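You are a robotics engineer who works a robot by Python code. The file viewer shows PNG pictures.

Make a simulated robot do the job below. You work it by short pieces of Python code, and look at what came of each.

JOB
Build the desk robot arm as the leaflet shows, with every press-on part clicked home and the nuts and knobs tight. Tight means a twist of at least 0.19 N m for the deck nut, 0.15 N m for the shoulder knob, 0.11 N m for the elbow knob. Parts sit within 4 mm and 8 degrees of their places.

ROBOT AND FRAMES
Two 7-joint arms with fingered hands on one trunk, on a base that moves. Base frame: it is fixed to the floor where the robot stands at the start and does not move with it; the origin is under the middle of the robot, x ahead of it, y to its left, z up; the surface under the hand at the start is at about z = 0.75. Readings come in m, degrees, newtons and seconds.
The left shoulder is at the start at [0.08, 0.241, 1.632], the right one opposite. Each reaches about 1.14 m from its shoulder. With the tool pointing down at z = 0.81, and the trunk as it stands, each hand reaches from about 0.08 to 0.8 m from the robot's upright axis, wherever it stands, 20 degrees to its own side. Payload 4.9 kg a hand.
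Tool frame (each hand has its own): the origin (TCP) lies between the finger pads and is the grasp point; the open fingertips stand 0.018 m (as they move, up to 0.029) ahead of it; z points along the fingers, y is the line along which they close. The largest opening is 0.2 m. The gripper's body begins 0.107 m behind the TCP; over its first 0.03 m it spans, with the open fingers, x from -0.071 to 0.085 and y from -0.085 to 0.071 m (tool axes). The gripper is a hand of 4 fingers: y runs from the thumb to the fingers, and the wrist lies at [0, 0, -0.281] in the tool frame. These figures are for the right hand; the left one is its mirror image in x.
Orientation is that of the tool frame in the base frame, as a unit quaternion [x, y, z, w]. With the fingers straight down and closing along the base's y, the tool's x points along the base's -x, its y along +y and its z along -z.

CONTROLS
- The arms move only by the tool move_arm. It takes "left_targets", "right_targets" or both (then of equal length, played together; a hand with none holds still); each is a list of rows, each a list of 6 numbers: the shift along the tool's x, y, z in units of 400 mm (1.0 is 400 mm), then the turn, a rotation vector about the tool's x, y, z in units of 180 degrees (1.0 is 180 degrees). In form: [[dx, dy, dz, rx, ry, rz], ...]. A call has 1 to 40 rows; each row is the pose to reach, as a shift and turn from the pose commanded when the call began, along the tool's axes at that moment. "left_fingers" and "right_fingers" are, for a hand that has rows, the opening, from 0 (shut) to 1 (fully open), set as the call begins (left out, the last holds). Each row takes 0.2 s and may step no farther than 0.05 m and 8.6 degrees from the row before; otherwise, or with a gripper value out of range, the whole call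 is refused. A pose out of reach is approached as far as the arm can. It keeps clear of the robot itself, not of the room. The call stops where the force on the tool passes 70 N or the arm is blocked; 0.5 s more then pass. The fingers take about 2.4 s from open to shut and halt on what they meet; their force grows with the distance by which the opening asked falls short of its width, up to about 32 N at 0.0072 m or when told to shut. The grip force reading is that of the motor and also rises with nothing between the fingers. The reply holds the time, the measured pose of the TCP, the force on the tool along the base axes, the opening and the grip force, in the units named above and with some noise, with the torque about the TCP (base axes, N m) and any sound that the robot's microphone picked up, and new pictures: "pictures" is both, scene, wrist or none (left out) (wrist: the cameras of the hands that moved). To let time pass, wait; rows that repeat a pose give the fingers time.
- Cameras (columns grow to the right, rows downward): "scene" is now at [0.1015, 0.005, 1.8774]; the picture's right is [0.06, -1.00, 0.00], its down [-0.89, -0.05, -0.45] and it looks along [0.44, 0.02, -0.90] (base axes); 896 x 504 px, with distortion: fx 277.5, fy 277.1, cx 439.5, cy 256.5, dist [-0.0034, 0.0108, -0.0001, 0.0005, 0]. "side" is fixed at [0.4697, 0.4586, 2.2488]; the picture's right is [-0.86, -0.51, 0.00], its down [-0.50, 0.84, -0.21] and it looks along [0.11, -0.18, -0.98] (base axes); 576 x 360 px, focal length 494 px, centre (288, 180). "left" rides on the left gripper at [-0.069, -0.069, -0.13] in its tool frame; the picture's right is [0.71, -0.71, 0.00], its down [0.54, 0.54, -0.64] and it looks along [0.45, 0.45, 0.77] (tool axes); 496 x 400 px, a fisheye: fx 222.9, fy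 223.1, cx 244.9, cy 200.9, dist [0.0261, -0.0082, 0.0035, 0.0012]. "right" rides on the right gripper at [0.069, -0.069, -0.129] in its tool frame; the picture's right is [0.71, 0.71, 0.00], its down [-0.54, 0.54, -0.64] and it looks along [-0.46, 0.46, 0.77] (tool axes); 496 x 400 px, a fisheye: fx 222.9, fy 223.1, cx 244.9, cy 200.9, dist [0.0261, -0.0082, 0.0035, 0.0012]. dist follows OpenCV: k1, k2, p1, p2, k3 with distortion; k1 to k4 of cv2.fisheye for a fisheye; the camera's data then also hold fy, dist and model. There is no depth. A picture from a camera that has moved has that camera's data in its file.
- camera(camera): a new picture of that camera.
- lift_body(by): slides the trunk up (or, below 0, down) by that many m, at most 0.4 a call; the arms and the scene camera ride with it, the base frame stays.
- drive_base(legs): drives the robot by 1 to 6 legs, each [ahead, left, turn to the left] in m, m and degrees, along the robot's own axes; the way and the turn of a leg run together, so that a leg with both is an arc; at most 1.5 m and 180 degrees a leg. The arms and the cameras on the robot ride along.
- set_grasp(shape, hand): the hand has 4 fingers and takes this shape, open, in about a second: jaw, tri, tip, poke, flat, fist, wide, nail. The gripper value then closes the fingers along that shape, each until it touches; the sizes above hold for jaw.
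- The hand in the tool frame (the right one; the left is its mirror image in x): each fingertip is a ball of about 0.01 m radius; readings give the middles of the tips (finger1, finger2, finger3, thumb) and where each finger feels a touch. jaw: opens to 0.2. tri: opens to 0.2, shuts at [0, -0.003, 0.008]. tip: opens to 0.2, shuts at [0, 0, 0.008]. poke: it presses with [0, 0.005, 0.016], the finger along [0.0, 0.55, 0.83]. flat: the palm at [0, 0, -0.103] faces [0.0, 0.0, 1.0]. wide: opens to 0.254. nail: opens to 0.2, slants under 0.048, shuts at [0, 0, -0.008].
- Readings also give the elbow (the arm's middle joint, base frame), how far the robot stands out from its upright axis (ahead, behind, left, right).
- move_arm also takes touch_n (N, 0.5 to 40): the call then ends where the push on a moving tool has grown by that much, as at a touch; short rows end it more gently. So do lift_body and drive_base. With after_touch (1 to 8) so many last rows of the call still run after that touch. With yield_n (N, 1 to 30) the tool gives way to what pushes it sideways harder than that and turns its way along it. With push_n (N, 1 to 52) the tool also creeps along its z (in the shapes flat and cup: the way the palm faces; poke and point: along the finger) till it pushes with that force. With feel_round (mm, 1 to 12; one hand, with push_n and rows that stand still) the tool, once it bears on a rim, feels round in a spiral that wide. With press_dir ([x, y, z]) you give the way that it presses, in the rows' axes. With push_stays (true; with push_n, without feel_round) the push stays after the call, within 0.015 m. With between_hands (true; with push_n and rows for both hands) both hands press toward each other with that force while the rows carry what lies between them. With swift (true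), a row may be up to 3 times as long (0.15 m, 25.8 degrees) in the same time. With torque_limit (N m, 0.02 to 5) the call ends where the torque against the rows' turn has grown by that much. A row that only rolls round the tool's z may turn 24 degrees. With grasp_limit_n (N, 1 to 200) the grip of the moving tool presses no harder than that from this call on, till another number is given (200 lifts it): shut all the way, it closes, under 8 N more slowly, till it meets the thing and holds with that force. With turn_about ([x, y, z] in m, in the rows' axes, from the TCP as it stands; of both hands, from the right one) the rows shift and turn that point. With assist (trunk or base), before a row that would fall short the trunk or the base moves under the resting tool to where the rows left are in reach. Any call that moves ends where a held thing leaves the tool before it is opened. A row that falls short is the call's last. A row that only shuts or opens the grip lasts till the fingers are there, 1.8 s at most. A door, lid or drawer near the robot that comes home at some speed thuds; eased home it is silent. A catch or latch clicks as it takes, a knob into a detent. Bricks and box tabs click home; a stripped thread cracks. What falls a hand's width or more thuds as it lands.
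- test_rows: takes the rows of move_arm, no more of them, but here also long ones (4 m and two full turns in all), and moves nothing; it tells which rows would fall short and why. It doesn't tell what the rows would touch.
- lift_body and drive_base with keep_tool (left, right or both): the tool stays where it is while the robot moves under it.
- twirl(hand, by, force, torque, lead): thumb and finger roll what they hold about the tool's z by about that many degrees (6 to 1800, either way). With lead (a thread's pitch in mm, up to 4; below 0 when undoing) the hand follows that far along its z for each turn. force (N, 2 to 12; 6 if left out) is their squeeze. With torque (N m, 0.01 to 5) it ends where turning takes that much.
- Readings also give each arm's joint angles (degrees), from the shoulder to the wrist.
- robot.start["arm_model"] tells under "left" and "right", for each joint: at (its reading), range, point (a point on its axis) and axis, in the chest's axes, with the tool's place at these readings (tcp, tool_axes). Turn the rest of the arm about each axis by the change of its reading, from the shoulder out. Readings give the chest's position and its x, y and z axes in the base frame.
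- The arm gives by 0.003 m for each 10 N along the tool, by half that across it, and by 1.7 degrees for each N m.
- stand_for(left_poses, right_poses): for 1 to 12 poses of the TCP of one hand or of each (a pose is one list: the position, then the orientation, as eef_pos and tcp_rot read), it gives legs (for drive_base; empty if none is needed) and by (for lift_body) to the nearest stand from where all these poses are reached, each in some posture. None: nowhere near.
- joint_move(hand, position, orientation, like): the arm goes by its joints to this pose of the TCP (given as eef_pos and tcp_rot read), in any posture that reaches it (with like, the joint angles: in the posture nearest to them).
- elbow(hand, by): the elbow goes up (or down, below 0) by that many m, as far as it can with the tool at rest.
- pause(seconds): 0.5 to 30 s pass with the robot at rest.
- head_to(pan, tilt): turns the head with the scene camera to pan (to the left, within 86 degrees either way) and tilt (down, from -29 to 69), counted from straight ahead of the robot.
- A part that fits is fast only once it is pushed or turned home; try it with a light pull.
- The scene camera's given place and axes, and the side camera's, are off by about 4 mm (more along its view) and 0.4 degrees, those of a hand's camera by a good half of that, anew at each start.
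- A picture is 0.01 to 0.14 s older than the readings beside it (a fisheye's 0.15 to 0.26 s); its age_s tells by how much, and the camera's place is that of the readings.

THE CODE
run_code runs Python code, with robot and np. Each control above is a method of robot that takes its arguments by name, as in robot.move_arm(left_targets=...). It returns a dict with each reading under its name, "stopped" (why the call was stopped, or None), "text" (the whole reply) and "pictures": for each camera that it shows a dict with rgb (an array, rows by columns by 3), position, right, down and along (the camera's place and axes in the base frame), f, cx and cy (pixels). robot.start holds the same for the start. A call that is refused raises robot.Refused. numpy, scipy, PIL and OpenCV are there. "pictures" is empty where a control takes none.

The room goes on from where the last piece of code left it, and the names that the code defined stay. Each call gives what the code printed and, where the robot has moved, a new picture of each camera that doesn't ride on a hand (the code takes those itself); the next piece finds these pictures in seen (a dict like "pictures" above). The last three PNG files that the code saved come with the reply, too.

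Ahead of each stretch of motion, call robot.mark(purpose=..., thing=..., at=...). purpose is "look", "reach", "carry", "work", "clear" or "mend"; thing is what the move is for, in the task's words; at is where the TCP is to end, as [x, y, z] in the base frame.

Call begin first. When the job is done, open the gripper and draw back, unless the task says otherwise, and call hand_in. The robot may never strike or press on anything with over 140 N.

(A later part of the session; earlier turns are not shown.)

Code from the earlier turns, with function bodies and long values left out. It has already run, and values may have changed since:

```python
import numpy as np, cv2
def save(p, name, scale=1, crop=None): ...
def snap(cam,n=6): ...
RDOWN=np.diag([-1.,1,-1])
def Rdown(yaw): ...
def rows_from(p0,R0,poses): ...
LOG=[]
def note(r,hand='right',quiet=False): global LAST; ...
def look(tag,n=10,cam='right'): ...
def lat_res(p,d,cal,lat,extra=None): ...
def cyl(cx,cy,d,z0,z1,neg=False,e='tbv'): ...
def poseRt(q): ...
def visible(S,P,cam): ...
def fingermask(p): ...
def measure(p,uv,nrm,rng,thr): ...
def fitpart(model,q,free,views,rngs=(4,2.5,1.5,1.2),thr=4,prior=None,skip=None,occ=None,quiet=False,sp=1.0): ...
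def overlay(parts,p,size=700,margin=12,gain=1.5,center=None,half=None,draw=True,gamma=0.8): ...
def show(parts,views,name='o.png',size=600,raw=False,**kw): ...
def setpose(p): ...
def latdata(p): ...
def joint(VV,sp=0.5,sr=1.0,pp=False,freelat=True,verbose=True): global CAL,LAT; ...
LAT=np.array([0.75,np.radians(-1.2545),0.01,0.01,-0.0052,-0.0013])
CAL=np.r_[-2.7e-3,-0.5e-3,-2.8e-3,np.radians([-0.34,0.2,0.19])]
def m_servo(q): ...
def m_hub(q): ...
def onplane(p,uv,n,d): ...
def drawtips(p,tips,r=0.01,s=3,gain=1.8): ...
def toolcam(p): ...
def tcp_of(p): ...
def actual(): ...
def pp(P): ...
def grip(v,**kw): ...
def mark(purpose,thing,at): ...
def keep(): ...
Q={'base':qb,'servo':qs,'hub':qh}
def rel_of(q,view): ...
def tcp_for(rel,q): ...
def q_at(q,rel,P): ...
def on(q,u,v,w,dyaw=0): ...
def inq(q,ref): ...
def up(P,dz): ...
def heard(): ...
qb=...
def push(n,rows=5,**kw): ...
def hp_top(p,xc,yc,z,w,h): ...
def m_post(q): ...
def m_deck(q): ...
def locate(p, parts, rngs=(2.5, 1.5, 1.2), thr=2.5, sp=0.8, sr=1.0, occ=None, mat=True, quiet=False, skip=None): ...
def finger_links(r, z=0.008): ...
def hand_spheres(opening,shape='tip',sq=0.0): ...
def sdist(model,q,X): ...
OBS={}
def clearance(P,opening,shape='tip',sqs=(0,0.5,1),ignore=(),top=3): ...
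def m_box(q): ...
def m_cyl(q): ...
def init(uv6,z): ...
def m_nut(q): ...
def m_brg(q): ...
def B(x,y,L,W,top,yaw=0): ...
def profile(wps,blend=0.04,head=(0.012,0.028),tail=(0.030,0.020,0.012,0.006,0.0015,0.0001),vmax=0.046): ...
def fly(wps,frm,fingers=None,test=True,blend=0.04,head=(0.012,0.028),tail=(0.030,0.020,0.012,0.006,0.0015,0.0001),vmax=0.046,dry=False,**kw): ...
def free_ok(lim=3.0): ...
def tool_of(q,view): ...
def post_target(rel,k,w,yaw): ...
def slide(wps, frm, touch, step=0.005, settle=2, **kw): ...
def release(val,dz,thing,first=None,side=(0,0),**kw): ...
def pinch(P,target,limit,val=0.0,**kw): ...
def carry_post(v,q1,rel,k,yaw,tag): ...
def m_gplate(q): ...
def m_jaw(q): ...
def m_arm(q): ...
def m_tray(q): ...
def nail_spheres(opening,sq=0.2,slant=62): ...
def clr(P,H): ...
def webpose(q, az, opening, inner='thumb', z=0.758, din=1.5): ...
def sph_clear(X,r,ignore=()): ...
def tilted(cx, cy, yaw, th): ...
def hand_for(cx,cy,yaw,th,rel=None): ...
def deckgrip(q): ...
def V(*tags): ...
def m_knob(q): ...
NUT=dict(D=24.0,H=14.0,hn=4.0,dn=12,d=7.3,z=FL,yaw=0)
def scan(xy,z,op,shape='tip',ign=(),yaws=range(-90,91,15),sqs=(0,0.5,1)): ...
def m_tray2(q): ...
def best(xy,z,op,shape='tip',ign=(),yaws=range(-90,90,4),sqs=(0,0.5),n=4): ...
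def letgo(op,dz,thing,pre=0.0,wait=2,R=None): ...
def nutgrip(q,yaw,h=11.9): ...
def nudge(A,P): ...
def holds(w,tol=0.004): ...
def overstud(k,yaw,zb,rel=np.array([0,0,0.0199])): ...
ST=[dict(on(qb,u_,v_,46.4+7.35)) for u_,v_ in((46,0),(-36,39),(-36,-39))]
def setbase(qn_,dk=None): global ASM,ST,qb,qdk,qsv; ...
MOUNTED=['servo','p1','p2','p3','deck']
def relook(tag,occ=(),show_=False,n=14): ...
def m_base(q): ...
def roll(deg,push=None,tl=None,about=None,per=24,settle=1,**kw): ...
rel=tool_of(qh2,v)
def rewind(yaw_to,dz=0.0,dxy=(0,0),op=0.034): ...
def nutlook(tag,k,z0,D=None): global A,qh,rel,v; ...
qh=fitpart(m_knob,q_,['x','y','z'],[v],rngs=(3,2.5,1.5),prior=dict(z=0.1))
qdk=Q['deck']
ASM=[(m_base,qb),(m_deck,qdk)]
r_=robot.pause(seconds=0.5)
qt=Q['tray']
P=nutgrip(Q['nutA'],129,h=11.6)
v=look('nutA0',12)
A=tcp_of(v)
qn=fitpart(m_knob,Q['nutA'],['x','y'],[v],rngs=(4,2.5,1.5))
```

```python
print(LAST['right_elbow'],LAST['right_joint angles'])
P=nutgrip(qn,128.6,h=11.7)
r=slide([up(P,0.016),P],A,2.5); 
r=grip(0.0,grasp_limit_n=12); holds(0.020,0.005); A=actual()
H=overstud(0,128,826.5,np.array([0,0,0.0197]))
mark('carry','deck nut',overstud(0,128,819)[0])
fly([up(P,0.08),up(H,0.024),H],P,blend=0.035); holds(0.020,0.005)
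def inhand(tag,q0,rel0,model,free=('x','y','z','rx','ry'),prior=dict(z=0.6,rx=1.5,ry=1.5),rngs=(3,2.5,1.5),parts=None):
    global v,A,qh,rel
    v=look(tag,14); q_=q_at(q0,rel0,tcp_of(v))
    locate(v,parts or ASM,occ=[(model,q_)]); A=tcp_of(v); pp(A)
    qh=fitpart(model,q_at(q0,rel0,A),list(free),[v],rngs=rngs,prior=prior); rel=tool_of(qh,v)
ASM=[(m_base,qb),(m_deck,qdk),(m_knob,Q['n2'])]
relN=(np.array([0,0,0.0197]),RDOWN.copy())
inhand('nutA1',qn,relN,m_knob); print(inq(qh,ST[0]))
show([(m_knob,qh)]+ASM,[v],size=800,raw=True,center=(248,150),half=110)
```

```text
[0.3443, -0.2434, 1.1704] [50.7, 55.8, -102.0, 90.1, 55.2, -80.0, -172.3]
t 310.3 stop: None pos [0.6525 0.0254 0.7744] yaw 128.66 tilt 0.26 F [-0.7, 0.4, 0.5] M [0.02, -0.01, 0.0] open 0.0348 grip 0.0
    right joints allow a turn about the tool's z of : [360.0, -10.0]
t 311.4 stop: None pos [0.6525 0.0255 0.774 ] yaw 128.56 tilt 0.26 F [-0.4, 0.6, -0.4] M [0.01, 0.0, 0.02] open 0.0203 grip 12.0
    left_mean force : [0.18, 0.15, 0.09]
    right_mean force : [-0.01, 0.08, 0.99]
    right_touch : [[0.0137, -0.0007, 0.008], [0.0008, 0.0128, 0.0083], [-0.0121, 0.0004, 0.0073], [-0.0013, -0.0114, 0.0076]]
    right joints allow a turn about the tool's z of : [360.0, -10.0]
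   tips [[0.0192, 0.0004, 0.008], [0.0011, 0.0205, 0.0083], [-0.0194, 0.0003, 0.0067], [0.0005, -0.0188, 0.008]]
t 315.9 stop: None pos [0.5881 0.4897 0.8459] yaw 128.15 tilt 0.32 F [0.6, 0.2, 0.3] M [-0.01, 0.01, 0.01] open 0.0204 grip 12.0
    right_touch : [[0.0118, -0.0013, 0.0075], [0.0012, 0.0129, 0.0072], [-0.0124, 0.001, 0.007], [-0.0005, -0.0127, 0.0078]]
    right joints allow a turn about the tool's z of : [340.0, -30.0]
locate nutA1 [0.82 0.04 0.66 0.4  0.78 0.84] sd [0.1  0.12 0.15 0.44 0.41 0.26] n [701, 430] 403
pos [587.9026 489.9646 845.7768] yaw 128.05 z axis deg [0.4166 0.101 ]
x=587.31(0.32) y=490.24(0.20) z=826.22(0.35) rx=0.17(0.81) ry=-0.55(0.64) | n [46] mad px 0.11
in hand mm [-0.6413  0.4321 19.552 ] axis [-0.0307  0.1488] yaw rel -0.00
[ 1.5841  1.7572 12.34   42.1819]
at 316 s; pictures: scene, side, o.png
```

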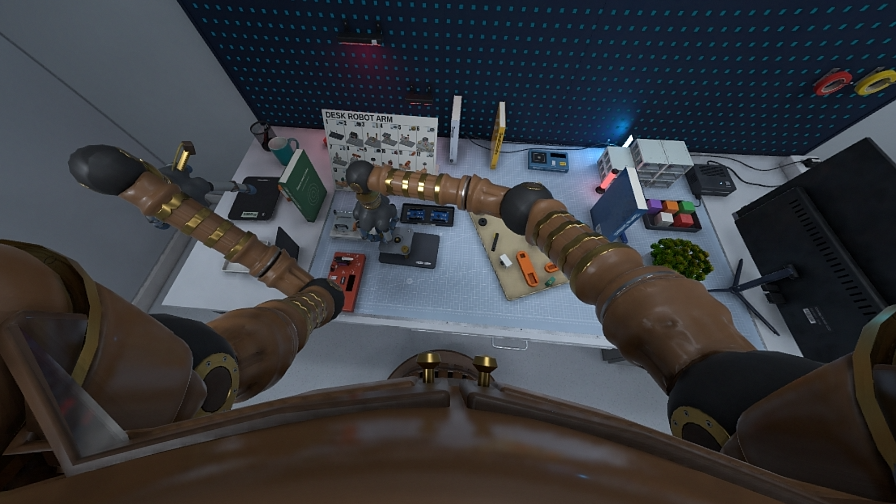

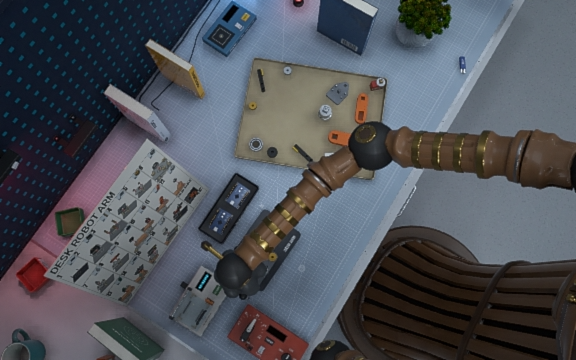

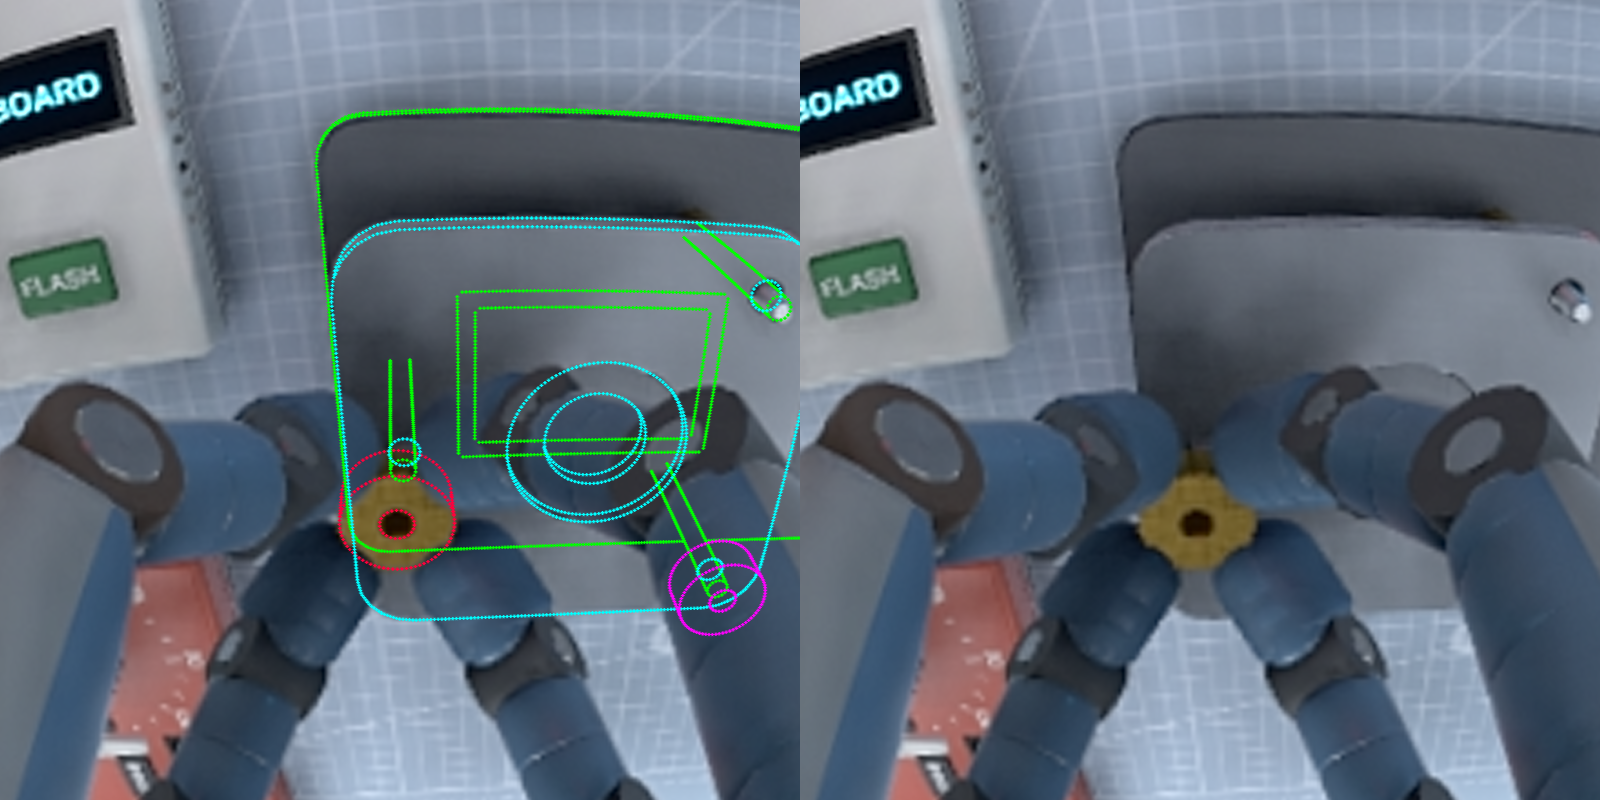

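```python
def refbase(v,occ=(),apply=True):
    v.pop('extra',None); locate(v,[],quiet=True)
    b=fitpart(m_base,qb,['x','y','yaw'],[v],rngs=(4,2.5,1.5),occ=[(m_deck,qdk)]+list(occ),quiet=True)
    d=fitpart(m_deck,qdk,['x','y','yaw'],[v],rngs=(4,2.5,1.5),occ=list(occ),quiet=True)
    print('mat only: base',inq(b,qb)[[0,1,3]].round(2),'deck',inq(d,qdk)[[0,1,3]].round(2),'mat n',len(v['ld']),'mad %.2f'%np.median(np.abs(lat_res(v,v['ld'],CAL,LAT,v['extra']))))
    return b,d
b,d=refbase(v,[(m_knob,qh)])
locate(v,ASM,occ=[(m_knob,qh)]); A=tcp_of(v)
s3=fitpart(lambda q:[cyl(0,0,5.6,0,8.6,e='tv')],dict(ST[2]),['x','y'],[v],rngs=(2,1.5)); print(inq(s3,ST[2]))
```

```text
mat only: base [-0.76  0.6   0.12] deck [-0.27 -0.12  0.12] mat n 403 mad 0.12
locate nutA1 [0.82 0.03 0.66 0.39 0.78 0.84] sd [0.1  0.12 0.15 0.44 0.41 0.26] n [701, 428] 403
x=621.97(0.16) y=403.86(0.16) | n [32] mad px 0.08
[-0.0719 -0.0453  0.      0.    ]
at 316 s; pictures: none, as the robot has not moved
```

```python
qh=q_at(qh,rel,A); relxy=rel[0]*[0.7,0.7,1]
H=overstud(0,128,824.5,relxy); E=overstud(0,128,815,relxy)
r=slide([H,E],A,3.0,step=0.004)
inhand('nutA2',qh,rel,m_knob); e=inq(qh,ST[0]); print(e)
assert np.hypot(*e[:2])<1.2 and e[2]<8.2
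mark('work','deck nut',A[0]-[0,0,0.003])
r=roll(320,push=2,tl=0.12,per=24,settle=2); print(r['right_joint angles'])
nutlook('nutA3',ST[0],817.5)
```

```text
t 317.7 stop: stopped in row 5 (right hand): the force on the tool changed by as much as was asked; the commanded pose now lies on the row's line, as far along as the tool got pos [0.5884 0.4898 0.8369] yaw 128.05 tilt 0.11 F [-1.6, 1.0, 0.8] M [-0.02, 0.01, -0.01] open 0.0207 grip 11.8
    right_touch : [[0.0124, -0.0003, 0.0077], [0.0014, 0.0129, 0.0079], [-0.0126, 0.0007, 0.0064], [-0.0012, -0.0108, 0.0075]]
    right joints allow a turn about the tool's z of : [340.0, -30.0]
    stopped in row 5 (right hand) : the force on the tool changed by as much as was asked; the commanded pose now lies on the row's line, as far along as the tool got
locate nutA2 [ 0.11 -1.58  0.47  0.11  0.5   0.43] sd [0.09 0.12 0.13 0.41 0.4  0.24] n [694, 470] 414
pos [588.7872 488.2831 836.4293] yaw 128.10 z axis deg [-0.1547 -0.0233]
x=587.89(0.34) y=488.75(0.22) z=816.92(0.34) rx=0.15(0.83) ry=-0.61(0.72) | n [40] mad px 0.17
in hand mm [-0.9016  0.3726 19.5113] axis [-0.3346  0.7139] yaw rel 0.00
[ 0.1464  1.076   3.0398 42.2333]
t 323.0 stop: None pos [0.588  0.4877 0.8357] yaw 167.83 tilt 0.23 F [-0.2, 3.9, 1.7] M [0.06, 0.04, 0.02] open 0.0216 grip 12.0
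    left_mean force : [0.25, -0.03, 0.04]
    right_mean force : [-0.54, 3.48, 0.58]
    right_touch : [[0.0126, 0.0, 0.0071], [-0.0007, 0.0121, 0.0075], [-0.0116, 0.0015, 0.0069], [-0.0001, -0.0123, 0.007]]
    right joints allow a turn about the tool's z of : [30.0, -350.0]
[-33.1, 34.2, -17.2, 68.0, 9.9, -100.7, 151.4]
pos [589.3309 487.5329 835.4301] yaw 167.88 z axis deg [-0.326   0.0976]
   nut on stud [-0.15 -0.06  3.74] extra [ 1.1 -0.5 -0.6  0.5 -0.2  1.7]
in hand mm [-0.3999 -0.7487 17.8095] axis [-0.3393 -0.027 ] yaw rel -167.88
at 323 s; pictures: scene, side
```

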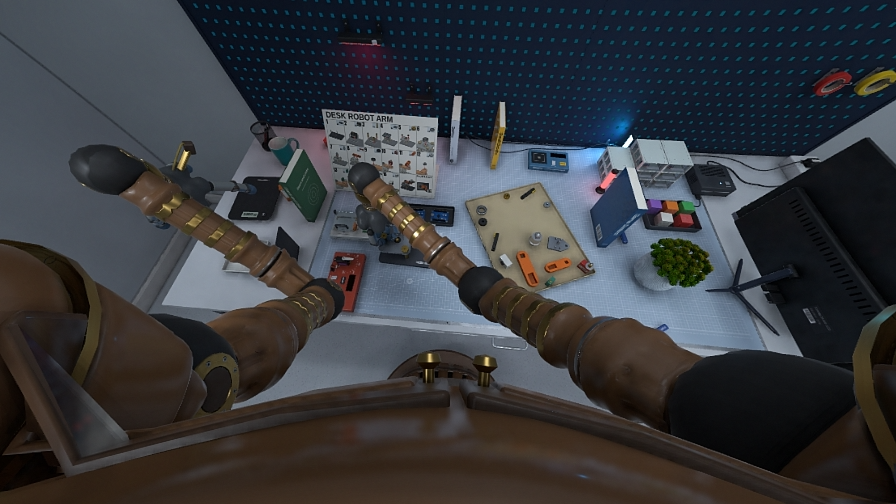

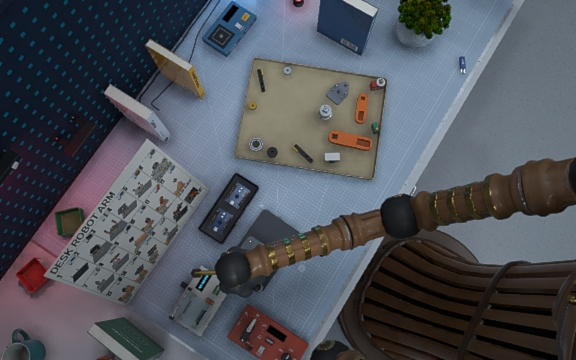

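```python
def stroke(k,znut,tag,zt=None,yaw0=125,deg=320,N=12,tl=0.11,D=None,per=24,op=0.033,thing='deck nut',w=0.020):
    global A
    zt=zt or max(znut+18.3,834.0)
    mark('reach',thing,[k['x']/1e3,k['y']/1e3,zt/1e3])
    F=np.array(LAST.get('right_mean force',LAST['right_force']))
    cmd=A[0]-F/[3500,3500,2500]
    rewind(yaw0,dz=zt/1e3-cmd[2],dxy=(k['x']/1e3-cmd[0],k['y']/1e3-cmd[1]),op=op)
    nutlook(tag+'a',k,znut,D)
    P=(np.array([k['x'],k['y'],zt])/1e3,A[1]); d=(P[0]-A[0])*1e3
    if np.hypot(*d[:2])>1.3 or abs(d[2])>0.8: A=nudge(A,P)
    grip(0.0,grasp_limit_n=N); holds(w,0.006)
    mark('work',thing,P[0])
    r=roll(deg,tl=tl,per=per,settle=2)
    if r['stopped']: note(robot.pause(seconds=0.5),quiet=True)
    nutlook(tag+'b',k,znut-1,D)
    return r
r=stroke(ST[0],817.3,'nutA4')
```

```text
t 326.9 stop: None pos [0.5883 0.4926 0.8353] yaw 125.08 tilt 0.26 F [0.2, 0.2, -0.5] M [-0.02, 0.02, -0.01] open 0.0335 grip 0.1
    left_mean force : [-0.41, 0.19, -0.49]
    right_mean force : [0.17, -0.27, -0.02]
    right joints allow a turn about the tool's z of : [340.0, -30.0]
pos [588.182  490.1221 834.8712] yaw 125.24 z axis deg [0.0161 0.0904]
   nut on stud [-0.39 -0.03  4.02] extra [ 0.  -0.2 -0.1  1.3  0.8 -0.8]
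in hand mm [ 2.0797  0.5405 16.9728] axis [-0.0646 -0.0653] yaw rel -125.24
t 328.9 stop: None pos [0.5886 0.4897 0.8361] yaw 124.97 tilt 0.11 F [-0.9, -1.3, 0.1] M [0.0, 0.02, 0.05] open 0.0221 grip 12.1
    left_mean force : [-0.25, 0.01, 0.03]
    right_mean force : [-0.11, -0.29, 0.39]
    right_touch : [[0.0135, 0.0012, 0.0087], [-0.0005, 0.0135, 0.008], [-0.012, -0.0001, 0.0067], [0.0005, -0.0119, 0.0069]]
    right joints allow a turn about the tool's z of : [340.0, -30.0]
   tips [[0.0195, 0.0, 0.008], [-0.0003, 0.0203, 0.0079], [-0.0198, -0.0007, 0.0065], [0.0, -0.0183, 0.0068]]
t 332.7 stop: None pos [0.5896 0.4894 0.8337] yaw 164.94 tilt 0.26 F [-4.2, 1.7, 1.1] M [0.02, 0.06, 0.04] open 0.0215 grip 11.6
    left_mean force : [0.13, 0.24, -0.27]
    right_mean force : [-4.16, 2.13, -0.23]
    right_touch : [[0.0126, 0.0014, 0.0069], [-0.0022, 0.0117, 0.0084], [-0.0136, -0.0019, 0.0065], [0.0009, -0.0121, 0.0072]]
    right joints allow a turn about the tool's z of : [20.0, -350.0]
pos [589.4257 487.3314 834.3847] yaw 164.87 z axis deg [-0.2311 -0.1458]
   nut on stud [-0.22 -0.09  2.66] extra [ 0.9 -2.4  0.5  0.2 -0.4  0.3]
in hand mm [-0.5922 -0.8999 17.8399] axis [-0.185  0.201] yaw rel -164.87
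at 333 s; pictures: scene, side
```

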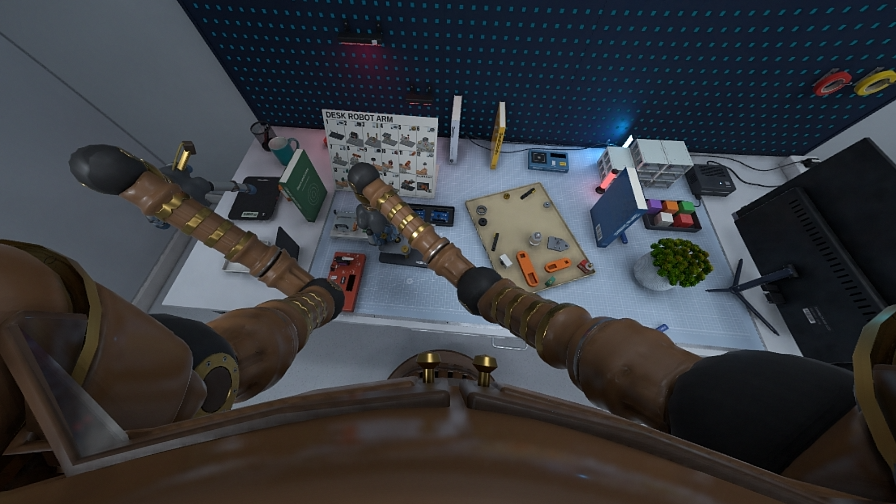

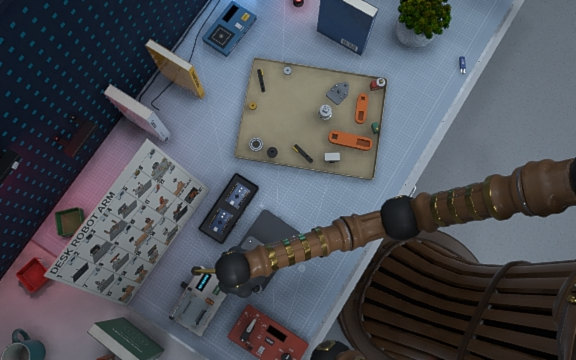

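```python
def stroke(k,znut,tag,zt,dz,yaw0=125,deg=320,N=12,tl=0.11,D=None,per=24,op=0.033,thing='deck nut',w=0.020,ztol=0.9):
    global A
    mark('reach',thing,[k['x']/1e3,k['y']/1e3,zt/1e3])
    rewind(yaw0,dz=dz/1e3,op=op)
    nutlook(tag+'a',k,znut,D)
    P=(np.array([k['x'],k['y'],zt])/1e3,A[1]); d=(P[0]-A[0])*1e3
    if np.hypot(*d[:2])>1.5 or abs(d[2])>ztol: A=nudge(A,P); print('nudged',d.round(1))
    r=robot.move_arm(right_targets=[[0.]*6],right_fingers=0.0,grasp_limit_n=N); note(r,quiet=True); holds(w,0.006)
    mark('work',thing,P[0])
    r=roll(deg,tl=tl,per=per,settle=2)
    if r['stopped']: note(robot.pause(seconds=0.5),quiet=True)
    nutlook(tag+'b',k,znut-1,D)
    return r
r=stroke(ST[0],816.5,'nutA5',834.8,-0.6)
if r['stopped'] is None: r=stroke(ST[0],815.4,'nutA6',834.5,-0.3)
```

```text
t 338.2 stop: None pos [0.5901 0.4896 0.834 ] yaw 125.33 tilt 0.23 F [-0.5, -0.4, -0.4] M [0.01, -0.01, 0.01] open 0.0317 grip 0.0
    left_mean force : [0.37, -0.1, -0.17]
    right_mean force : [-0.4, -0.06, -0.04]
    right joints allow a turn about the tool's z of : [340.0, -30.0]
pos [589.2055 487.6981 834.6783] yaw 125.45 z axis deg [-0.0129 -0.2213]
   nut on stud [-0.19 -0.02  3.08] extra [ 1.5 -2.  -0.7  1.3  0.4 -1.3]
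in hand mm [-0.7293 -0.2098 17.7164] axis [0.1728 0.1388] yaw rel -125.45
t 343.8 stop: None pos [0.5897 0.4903 0.834 ] yaw 165.30 tilt 0.36 F [0.8, 3.5, -0.3] M [0.02, -0.03, 0.01] open 0.0184 grip 12.3
    left_mean force : [-0.3, 0.0, 0.03]
    right_mean force : [0.22, 2.58, -0.17]
    right_touch : [[0.0116, 0.0004, 0.0079], [0.0001, 0.0137, 0.0077], [-0.0129, -0.0001, 0.0082], [-0.0005, -0.0109, 0.0083]]
    right joints allow a turn about the tool's z of : [20.0, -350.0]
pos [589.5808 488.1309 833.6306] yaw 165.14 z axis deg [-0.3216 -0.0641]
   nut on stud [-0.06 -0.1   2.14] extra [ 1.2 -1.8  0.8  0.5 -0.4  1.8]
in hand mm [-0.5123 -0.2312 17.6098] axis [-0.2944  0.1445] yaw rel -165.14
t 349.1 stop: None pos [0.5892 0.4884 0.8349] yaw 125.08 tilt 0.11 F [0.3, 0.4, -0.5] M [-0.02, 0.04, -0.02] open 0.0338 grip 0.1
    left_mean force : [-0.08, -0.15, -0.14]
    right_mean force : [-0.02, 0.0, -0.29]
    right joints allow a turn about the tool's z of : [340.0, -30.0]
pos [588.4532 487.9484 835.5391] yaw 124.98 z axis deg [-0.0997 -0.0725]
   nut on stud [-0.25 -0.05  2.22] extra [ 0.6 -1.  -0.4  0.9 -0.2  0.9]
in hand mm [ 0.0257 -0.6616 19.4347] axis [0.0022 0.1233] yaw rel -124.98
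nudged [ 0.5  0.6 -1. ]
t 354.8 stop: None pos [0.5903 0.4881 0.8322] yaw 164.83 tilt 0.36 F [-4.3, 0.9, -0.5] M [0.04, 0.05, 0.0] open 0.0232 grip 11.9
    left_mean force : [0.02, 0.18, 0.04]
    right_mean force : [-4.67, 1.08, 0.23]
    right_touch : [[0.0114, -0.0011, 0.006], [-0.0006, 0.0114, 0.0057], [-0.0132, -0.0006, 0.007], [-0.0001, -0.0126, 0.0069]]
    right joints allow a turn about the tool's z of : [20.0, -350.0]
pos [589.4693 487.3852 832.136 ] yaw 164.79 z axis deg [-0.397  -0.0692]
   nut on stud [-0.05 -0.02 -0.08] extra [ 1.5 -0.9  0.7 -0.1 -0.7 -0.2]
in hand mm [-0.6592 -0.9745 18.3417] axis [-0.365   0.1709] yaw rel -164.79
at 355 s; pictures: scene, side
```

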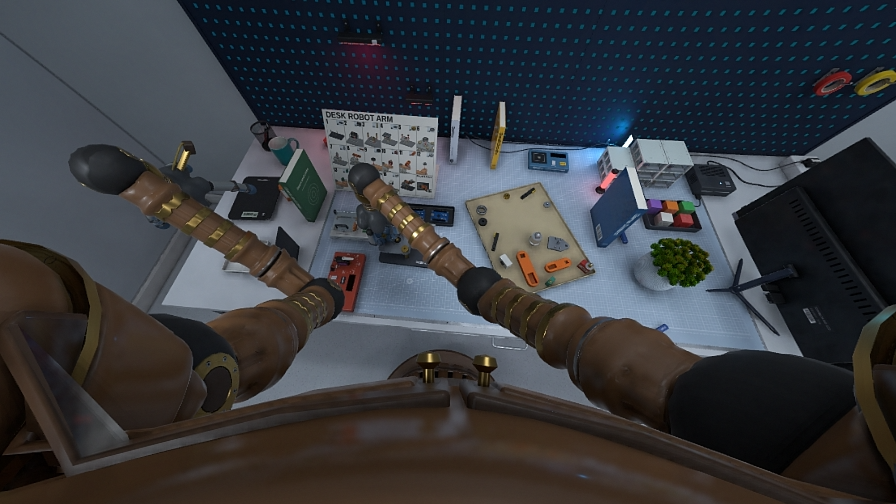

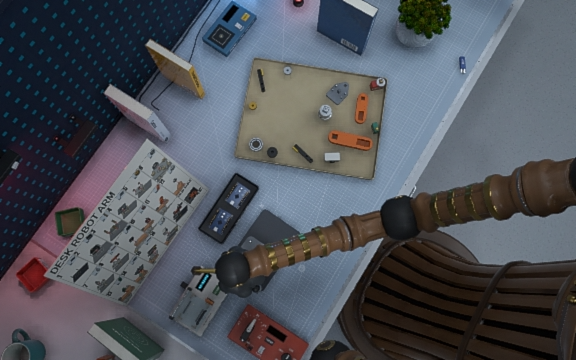

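```python
r=stroke(ST[0],815.0,'nutA7',834.2,+1.0)
show([(m_knob,qh)]+ASM,[V('nutA7a')[0],v],size=500,raw=True,center=(248,175),half=35)
```

```text
t 360.4 stop: None pos [0.5905 0.4891 0.8352] yaw 125.49 tilt 0.16 F [0.7, 0.5, 0.2] M [-0.02, 0.01, 0.02] open 0.0333 grip 0.0
    left_mean force : [-0.09, -0.07, -0.35]
    right_mean force : [-0.09, -0.55, 0.13]
    right joints allow a turn about the tool's z of : [340.0, -30.0]
pos [589.6776 488.2186 835.3964] yaw 125.13 z axis deg [ 0.016  -0.1061]
   nut on stud [-0.34 -0.    1.89] extra [ 1.8 -1.2  1.1  0.5 -0.1  7.4]
in hand mm [-0.4418  0.6123 19.6274] axis [0.096  0.0479] yaw rel -125.13
nudged [-0.7  0.3 -1.2]
t 365.7 stop: stopped in row 16 (right hand): the torque grew by the amount asked; the commanded pose is now the measured one pos [0.5909 0.4876 0.8328] yaw 171.85 tilt 0.32 F [1.1, -2.9, 0.2] M [0.01, 0.04, 0.25] open 0.018 grip 12.4
    right_touch : [[0.009, 0.002, 0.0054], [0.0003, 0.0106, 0.0072], [-0.014, 0.0026, 0.0083], [-0.0011, -0.013, 0.0087]]
    right joints allow a turn about the tool's z of : [30.0, -350.0]
    stopped in row 16 (right hand) : the torque grew by the amount asked; the commanded pose is now the measured one
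pos [591.227  486.17   833.0774] yaw 171.85 z axis deg [-0.1794  0.1702]
   nut on stud [-0.71 -0.07 -0.2 ] extra [ 0.6 -1.   0.6 -0.3 -0.3  0.9]
in hand mm [-2.3985 -1.26   19.408 ] axis [-0.2017 -0.1431] yaw rel -171.85
at 366 s; pictures: scene, side, o.png
```

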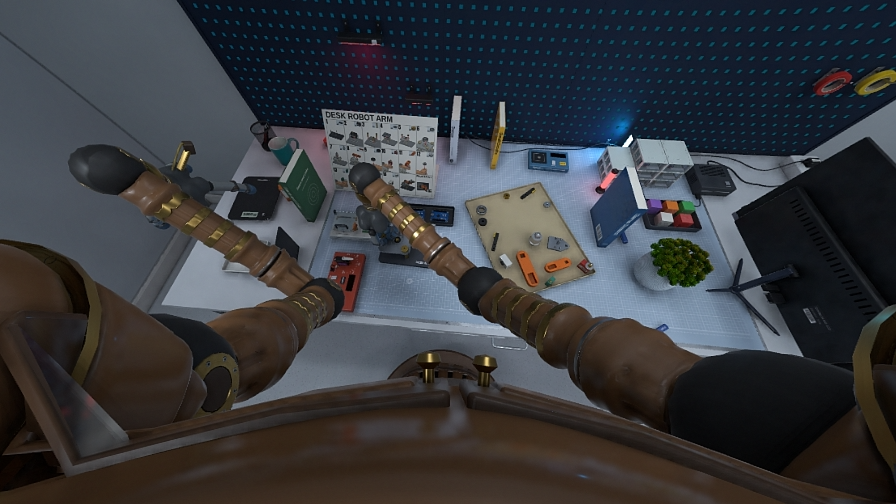

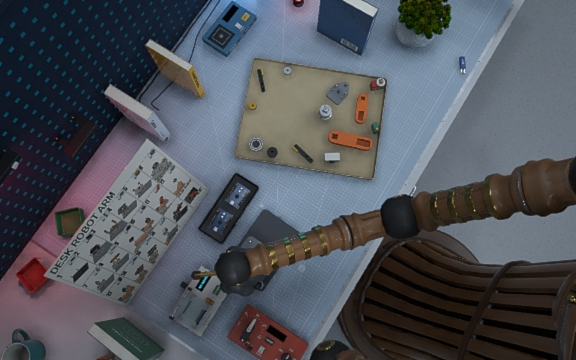

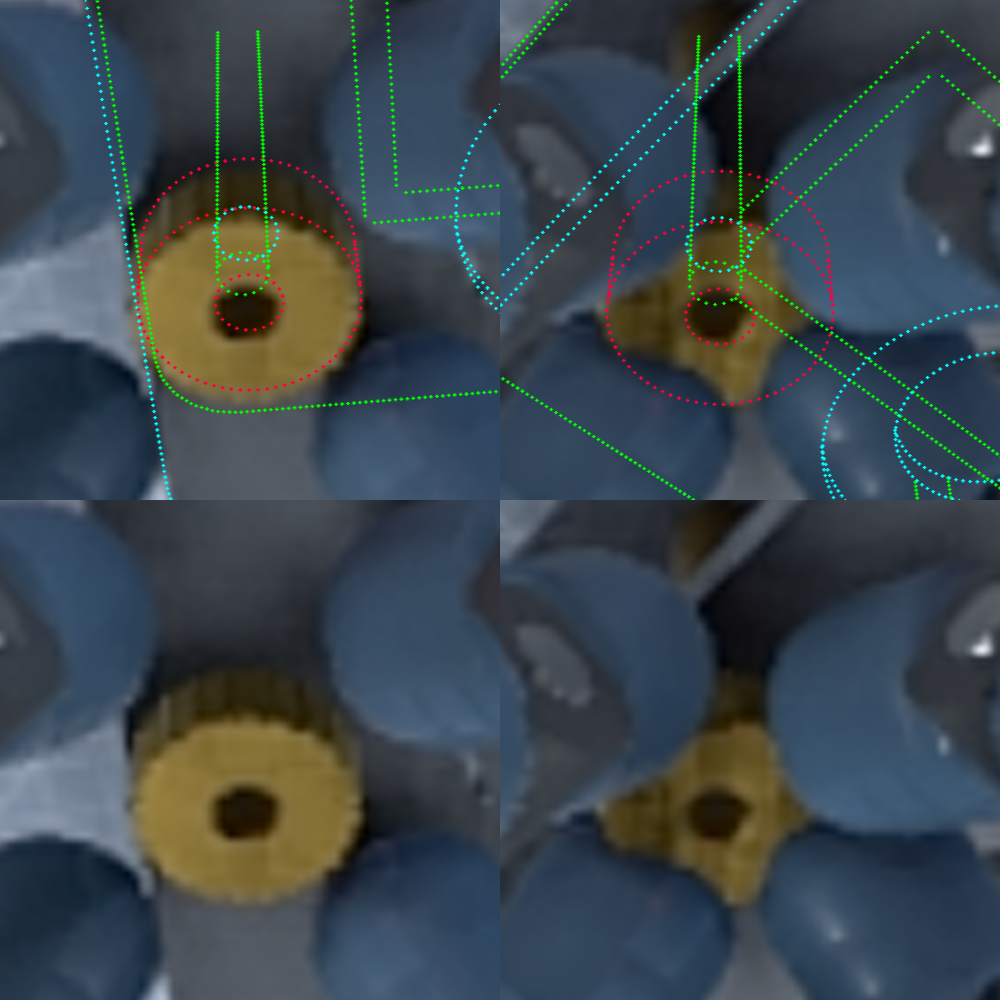

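```python
print(LAST['right_moment'])
def snug(target,N=26,step=4,n=4):
    r=robot.move_arm(right_targets=[[0.]*6],right_fingers=0.0,grasp_limit_n=N); note(r); Ms=[]
    for i in range(n):
        r=robot.move_arm(right_targets=[[0,0,0,0,0,a*step/180] for a in (0.6,1,1)]); note(r)
        if r['right_moment'][2]>target: break
    return r
r=snug(0.25)
```

```text
[0.04, -0.05, 0.15]
t 366.9 stop: None pos [0.5904 0.4866 0.8321] yaw 171.74 tilt 0.26 F [-0.8, -3.7, 0.0] M [0.01, 0.02, 0.2] open 0.0189 grip 26.1
    left_mean force : [-0.02, 0.1, -0.07]
    right_mean force : [-1.09, -3.55, -0.04]
    right_touch : [[0.0096, 0.0007, 0.0049], [-0.0041, 0.0108, 0.0068], [-0.0135, 0.0017, 0.0064], [0.0001, -0.0137, 0.0089]]
    right joints allow a turn about the tool's z of : [30.0, -350.0]
t 367.7 stop: None pos [0.5892 0.488  0.8328] yaw 168.07 tilt 0.34 F [-2.2, -3.4, 1.3] M [0.0, -0.04, 0.23] open 0.0191 grip 25.8
    right_touch : [[0.0109, 0.0007, 0.0061], [-0.0026, 0.0106, 0.0068], [-0.0132, 0.0019, 0.007], [-0.0005, -0.013, 0.0086]]
    right joints allow a turn about the tool's z of : [30.0, -350.0]
t 368.8 stop: None pos [0.5911 0.4896 0.834 ] yaw 163.67 tilt 0.36 F [1.9, 1.5, 1.8] M [0.03, 0.07, 0.04] open 0.0191 grip 26.0
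    right_touch : [[0.0107, 0.001, 0.006], [-0.0021, 0.0139, 0.0073], None, [-0.0025, -0.0127, 0.0052]]
    right joints allow a turn about the tool's z of : [20.0, -350.0]
t 369.9 stop: None pos [0.5908 0.4898 0.8342] yaw 159.61 tilt 0.36 F [2.5, 2.7, 0.9] M [-0.02, 0.05, 0.03] open 0.0188 grip 25.8
    right_touch : [[0.0102, 0.0008, 0.0063], [-0.0011, 0.0144, 0.008], None, [-0.0019, -0.0116, 0.0059]]
    right joints allow a turn about the tool's z of : [20.0, -360.0]
t 371.0 stop: None pos [0.5909 0.4898 0.8345] yaw 155.87 tilt 0.62 F [2.3, 3.0, 1.6] M [0.05, 0.05, 0.04] open 0.0191 grip 25.9
    right_touch : [[0.0089, 0.0, 0.0068], [-0.0003, 0.0144, 0.0074], [-0.007, -0.0101, 0.0082], [-0.0015, -0.0131, 0.0064]]
    right joints allow a turn about the tool's z of : [10.0, -360.0]
at 371 s; pictures: scene, side
```

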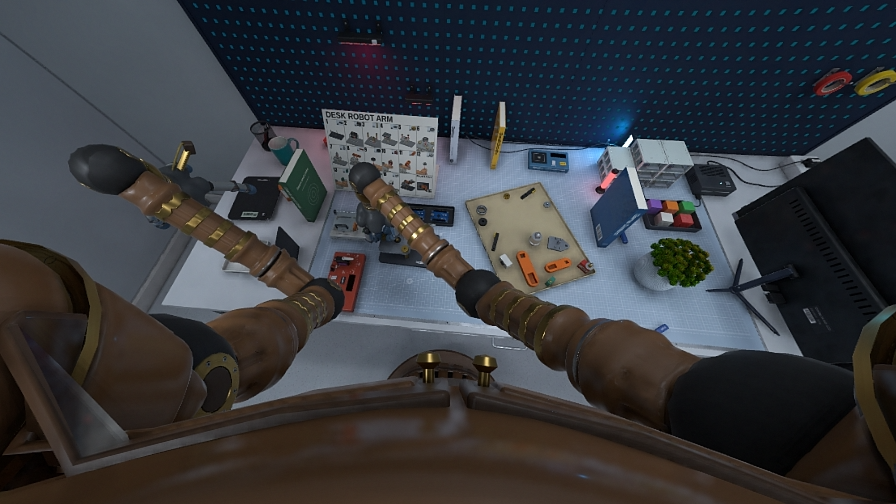

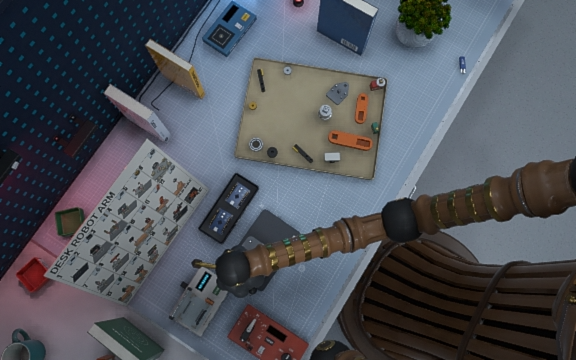

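```python
print([ [l for l in L['text'].split('\n') if 'sound' in l.lower() or 'crack' in l.lower()] for L in LOG[-8:]])
mark('mend','deck nut',[ST[0]['x']/1e3,ST[0]['y']/1e3,0.8355])
A=actual(); d=np.array([ST[0]['x'],ST[0]['y']])/1e3-A[0][:2]
rewind(100,dz=0.002,dxy=(0,0.0),op=0.04); note(robot.pause(seconds=0.5),quiet=True)
nutlook('nutA8',ST[0],814.0); print(LAST['right_fingertips'])
q2_=fitpart(m_knob,Q['n2'],['z'],[v],rngs=(2.5,1.5)); print(inq(q2_,ST[1]))
b,d=refbase(v,[(m_knob,qh)]); locate(v,ASM,occ=[(m_knob,qh)],quiet=True)
show([(m_knob,qh)]+ASM,[v],size=800,raw=True,center=(290,190),half=75)
```

```text
[[], [], [], [], [], [], [], []]
t 374.8 stop: None pos [0.5907 0.4891 0.8355] yaw 100.23 tilt 0.32 F [0.6, -0.2, -0.1] M [-0.01, -0.04, 0.0] open 0.0409 grip 0.1
    left_mean force : [0.05, -0.24, 0.27]
    right_mean force : [0.33, 0.29, -0.25]
    right joints allow a turn about the tool's z of : [320.0, -60.0]
pos [590.7926 487.8101 835.2181] yaw 100.10 z axis deg [-0.0411  0.234 ]
   nut on stud [-0.29  0.04  0.13] extra [-1.  -0.2  0.1 -0.2  1.2  1. ]
in hand mm [-0.6781  1.8019 21.2138] axis [-0.2376 -0.0006] yaw rel -100.10
[[0.0301, 0.0, 0.0078], [0.0003, 0.0292, 0.0076], [-0.0302, 0.0008, 0.0082], [0.0005, -0.0299, 0.0085]]
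z=812.93(0.63) | n [21] mad px 0.43
[ 0.      0.     -0.9488  0.    ]
mat only: base [-0.71  0.55  0.04] deck [-0.46 -0.25 -0.  ] mat n 387 mad 0.10
at 375 s; pictures: scene, side, o.png
```

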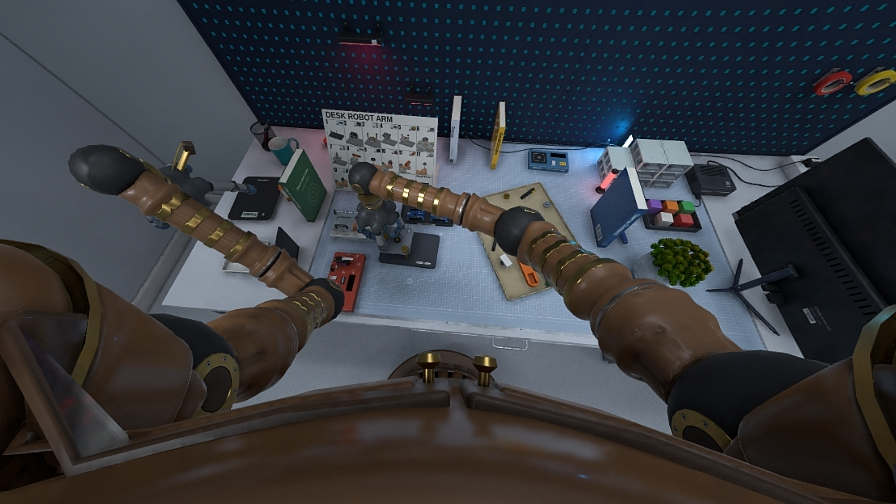

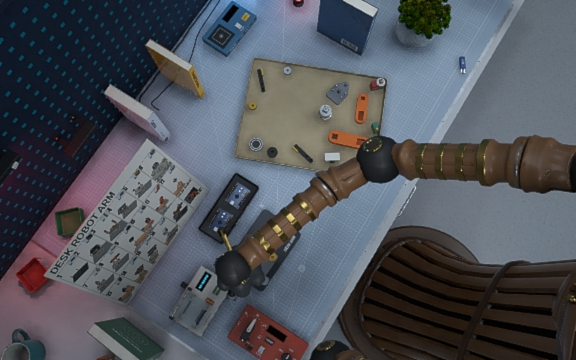

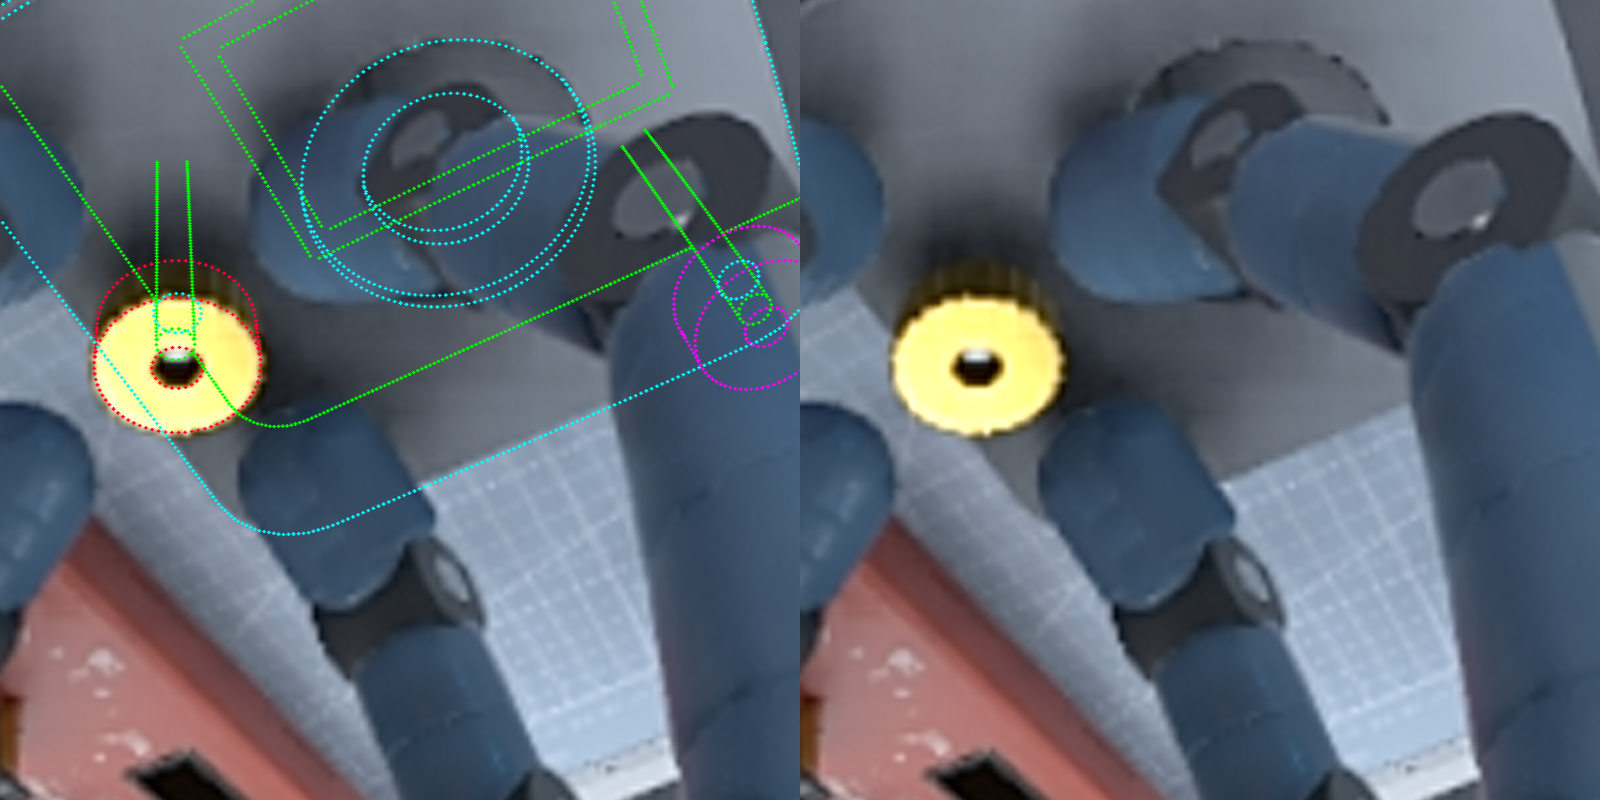

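```python
P=(np.array([qh['x'],qh['y'],834.7])/1e3,A[1])
r=robot.move_arm(right_targets=rows_from(A[0],A[1],[P]*3),right_fingers=0.032/0.2); note(r,quiet=True)
nutlook('nutA9',ST[0],814.0)
assert 833.9<A[0][2]*1e3<835.4
r=grip(0.0,grasp_limit_n=18)
mark('work','deck nut',P[0])
r=roll(290,tl=0.17,per=16,settle=2); print(r['right_fingertips'])
if r['stopped']: note(robot.pause(seconds=0.5))
nutlook('nutA10',ST[0],813.3)
show([(m_knob,qh)],[V('nutA9')[0],v,V('nutC19')[0]],size=500,raw=True,center=(248,175),half=30)
```

```text
pos [588.032  488.3778 835.2162] yaw 100.14 z axis deg [0.0157 0.251 ]
   nut on stud [-0.    0.02  0.37] extra [ 0.  -0.9 -3.4  0.2  1.  -0.1]
in hand mm [ 0.0945 -0.8857 20.9625] axis [-0.2443 -0.0597] yaw rel -100.14
t 377.7 stop: None pos [0.5894 0.4905 0.8344] yaw 100.23 tilt 0.41 F [1.6, 1.8, -0.6] M [0.04, -0.02, 0.04] open 0.0222 grip 18.2
    left_mean force : [-0.32, -0.14, -0.03]
    right_mean force : [1.07, 1.17, 0.28]
    right_touch : [[0.0125, 0.0007, 0.0057], [0.0006, 0.0135, 0.0055], [-0.0107, -0.0003, 0.0068], [0.001, -0.011, 0.0077]]
    right joints allow a turn about the tool's z of : [320.0, -60.0]
   tips [[0.0205, -0.0003, 0.0062], [0.0006, 0.0202, 0.0053], [-0.018, -0.0004, 0.0068], [-0.0004, -0.0178, 0.0073]]
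t 379.6 stop: stopped in row 7 (right hand): the torque grew by the amount asked; the commanded pose is now the measured one pos [0.5886 0.4899 0.8408] yaw 22.37 tilt 0.16 F [-0.3, 0.5, 13.9] M [-0.11, -0.05, -0.25] open 0.0217 grip 18.2
    right_touch : [[0.0133, 0.0024, 0.0155], [0.0002, 0.0122, 0.0148], [-0.0105, -0.0044, 0.0132], [-0.0031, -0.0106, 0.011]]
    right joints allow a turn about the tool's z of : [240.0, -140.0]
    stopped in row 7 (right hand) : the torque grew by the amount asked; the commanded pose is now the measured one
[[0.0162, 0.007, 0.0041], [-0.0052, 0.0149, 0.0041], [-0.013, -0.006, 0.0047], [-0.0001, -0.0127, 0.0038]]
t 380.1 stop: None pos [0.5886 0.49   0.8408] yaw 22.15 tilt 0.11 F [1.5, 1.1, 13.1] M [-0.08, -0.05, -0.19] open 0.0217 grip 17.9
    left_mean force : [0.19, -0.28, 0.16]
    right_mean force : [1.51, 0.2, 12.13]
    right_touch : [[0.0135, 0.0017, 0.015], [-0.0004, 0.012, 0.0147], [-0.0098, -0.004, 0.0133], [-0.0029, -0.0101, 0.0111]]
pos [588.7561 489.4308 839.8616] yaw 22.16 z axis deg [-0.0535  0.0333]
   nut on stud [-0.  -0.  -0.1] extra [ 1.1 -0.2 -0.1  0.5 -0.8 -0.1]
in hand mm [ 0.1439 -0.933  26.0801] axis [0.0369 0.051 ] yaw rel -22.16
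at 380 s; pictures: scene, side, o.png
```

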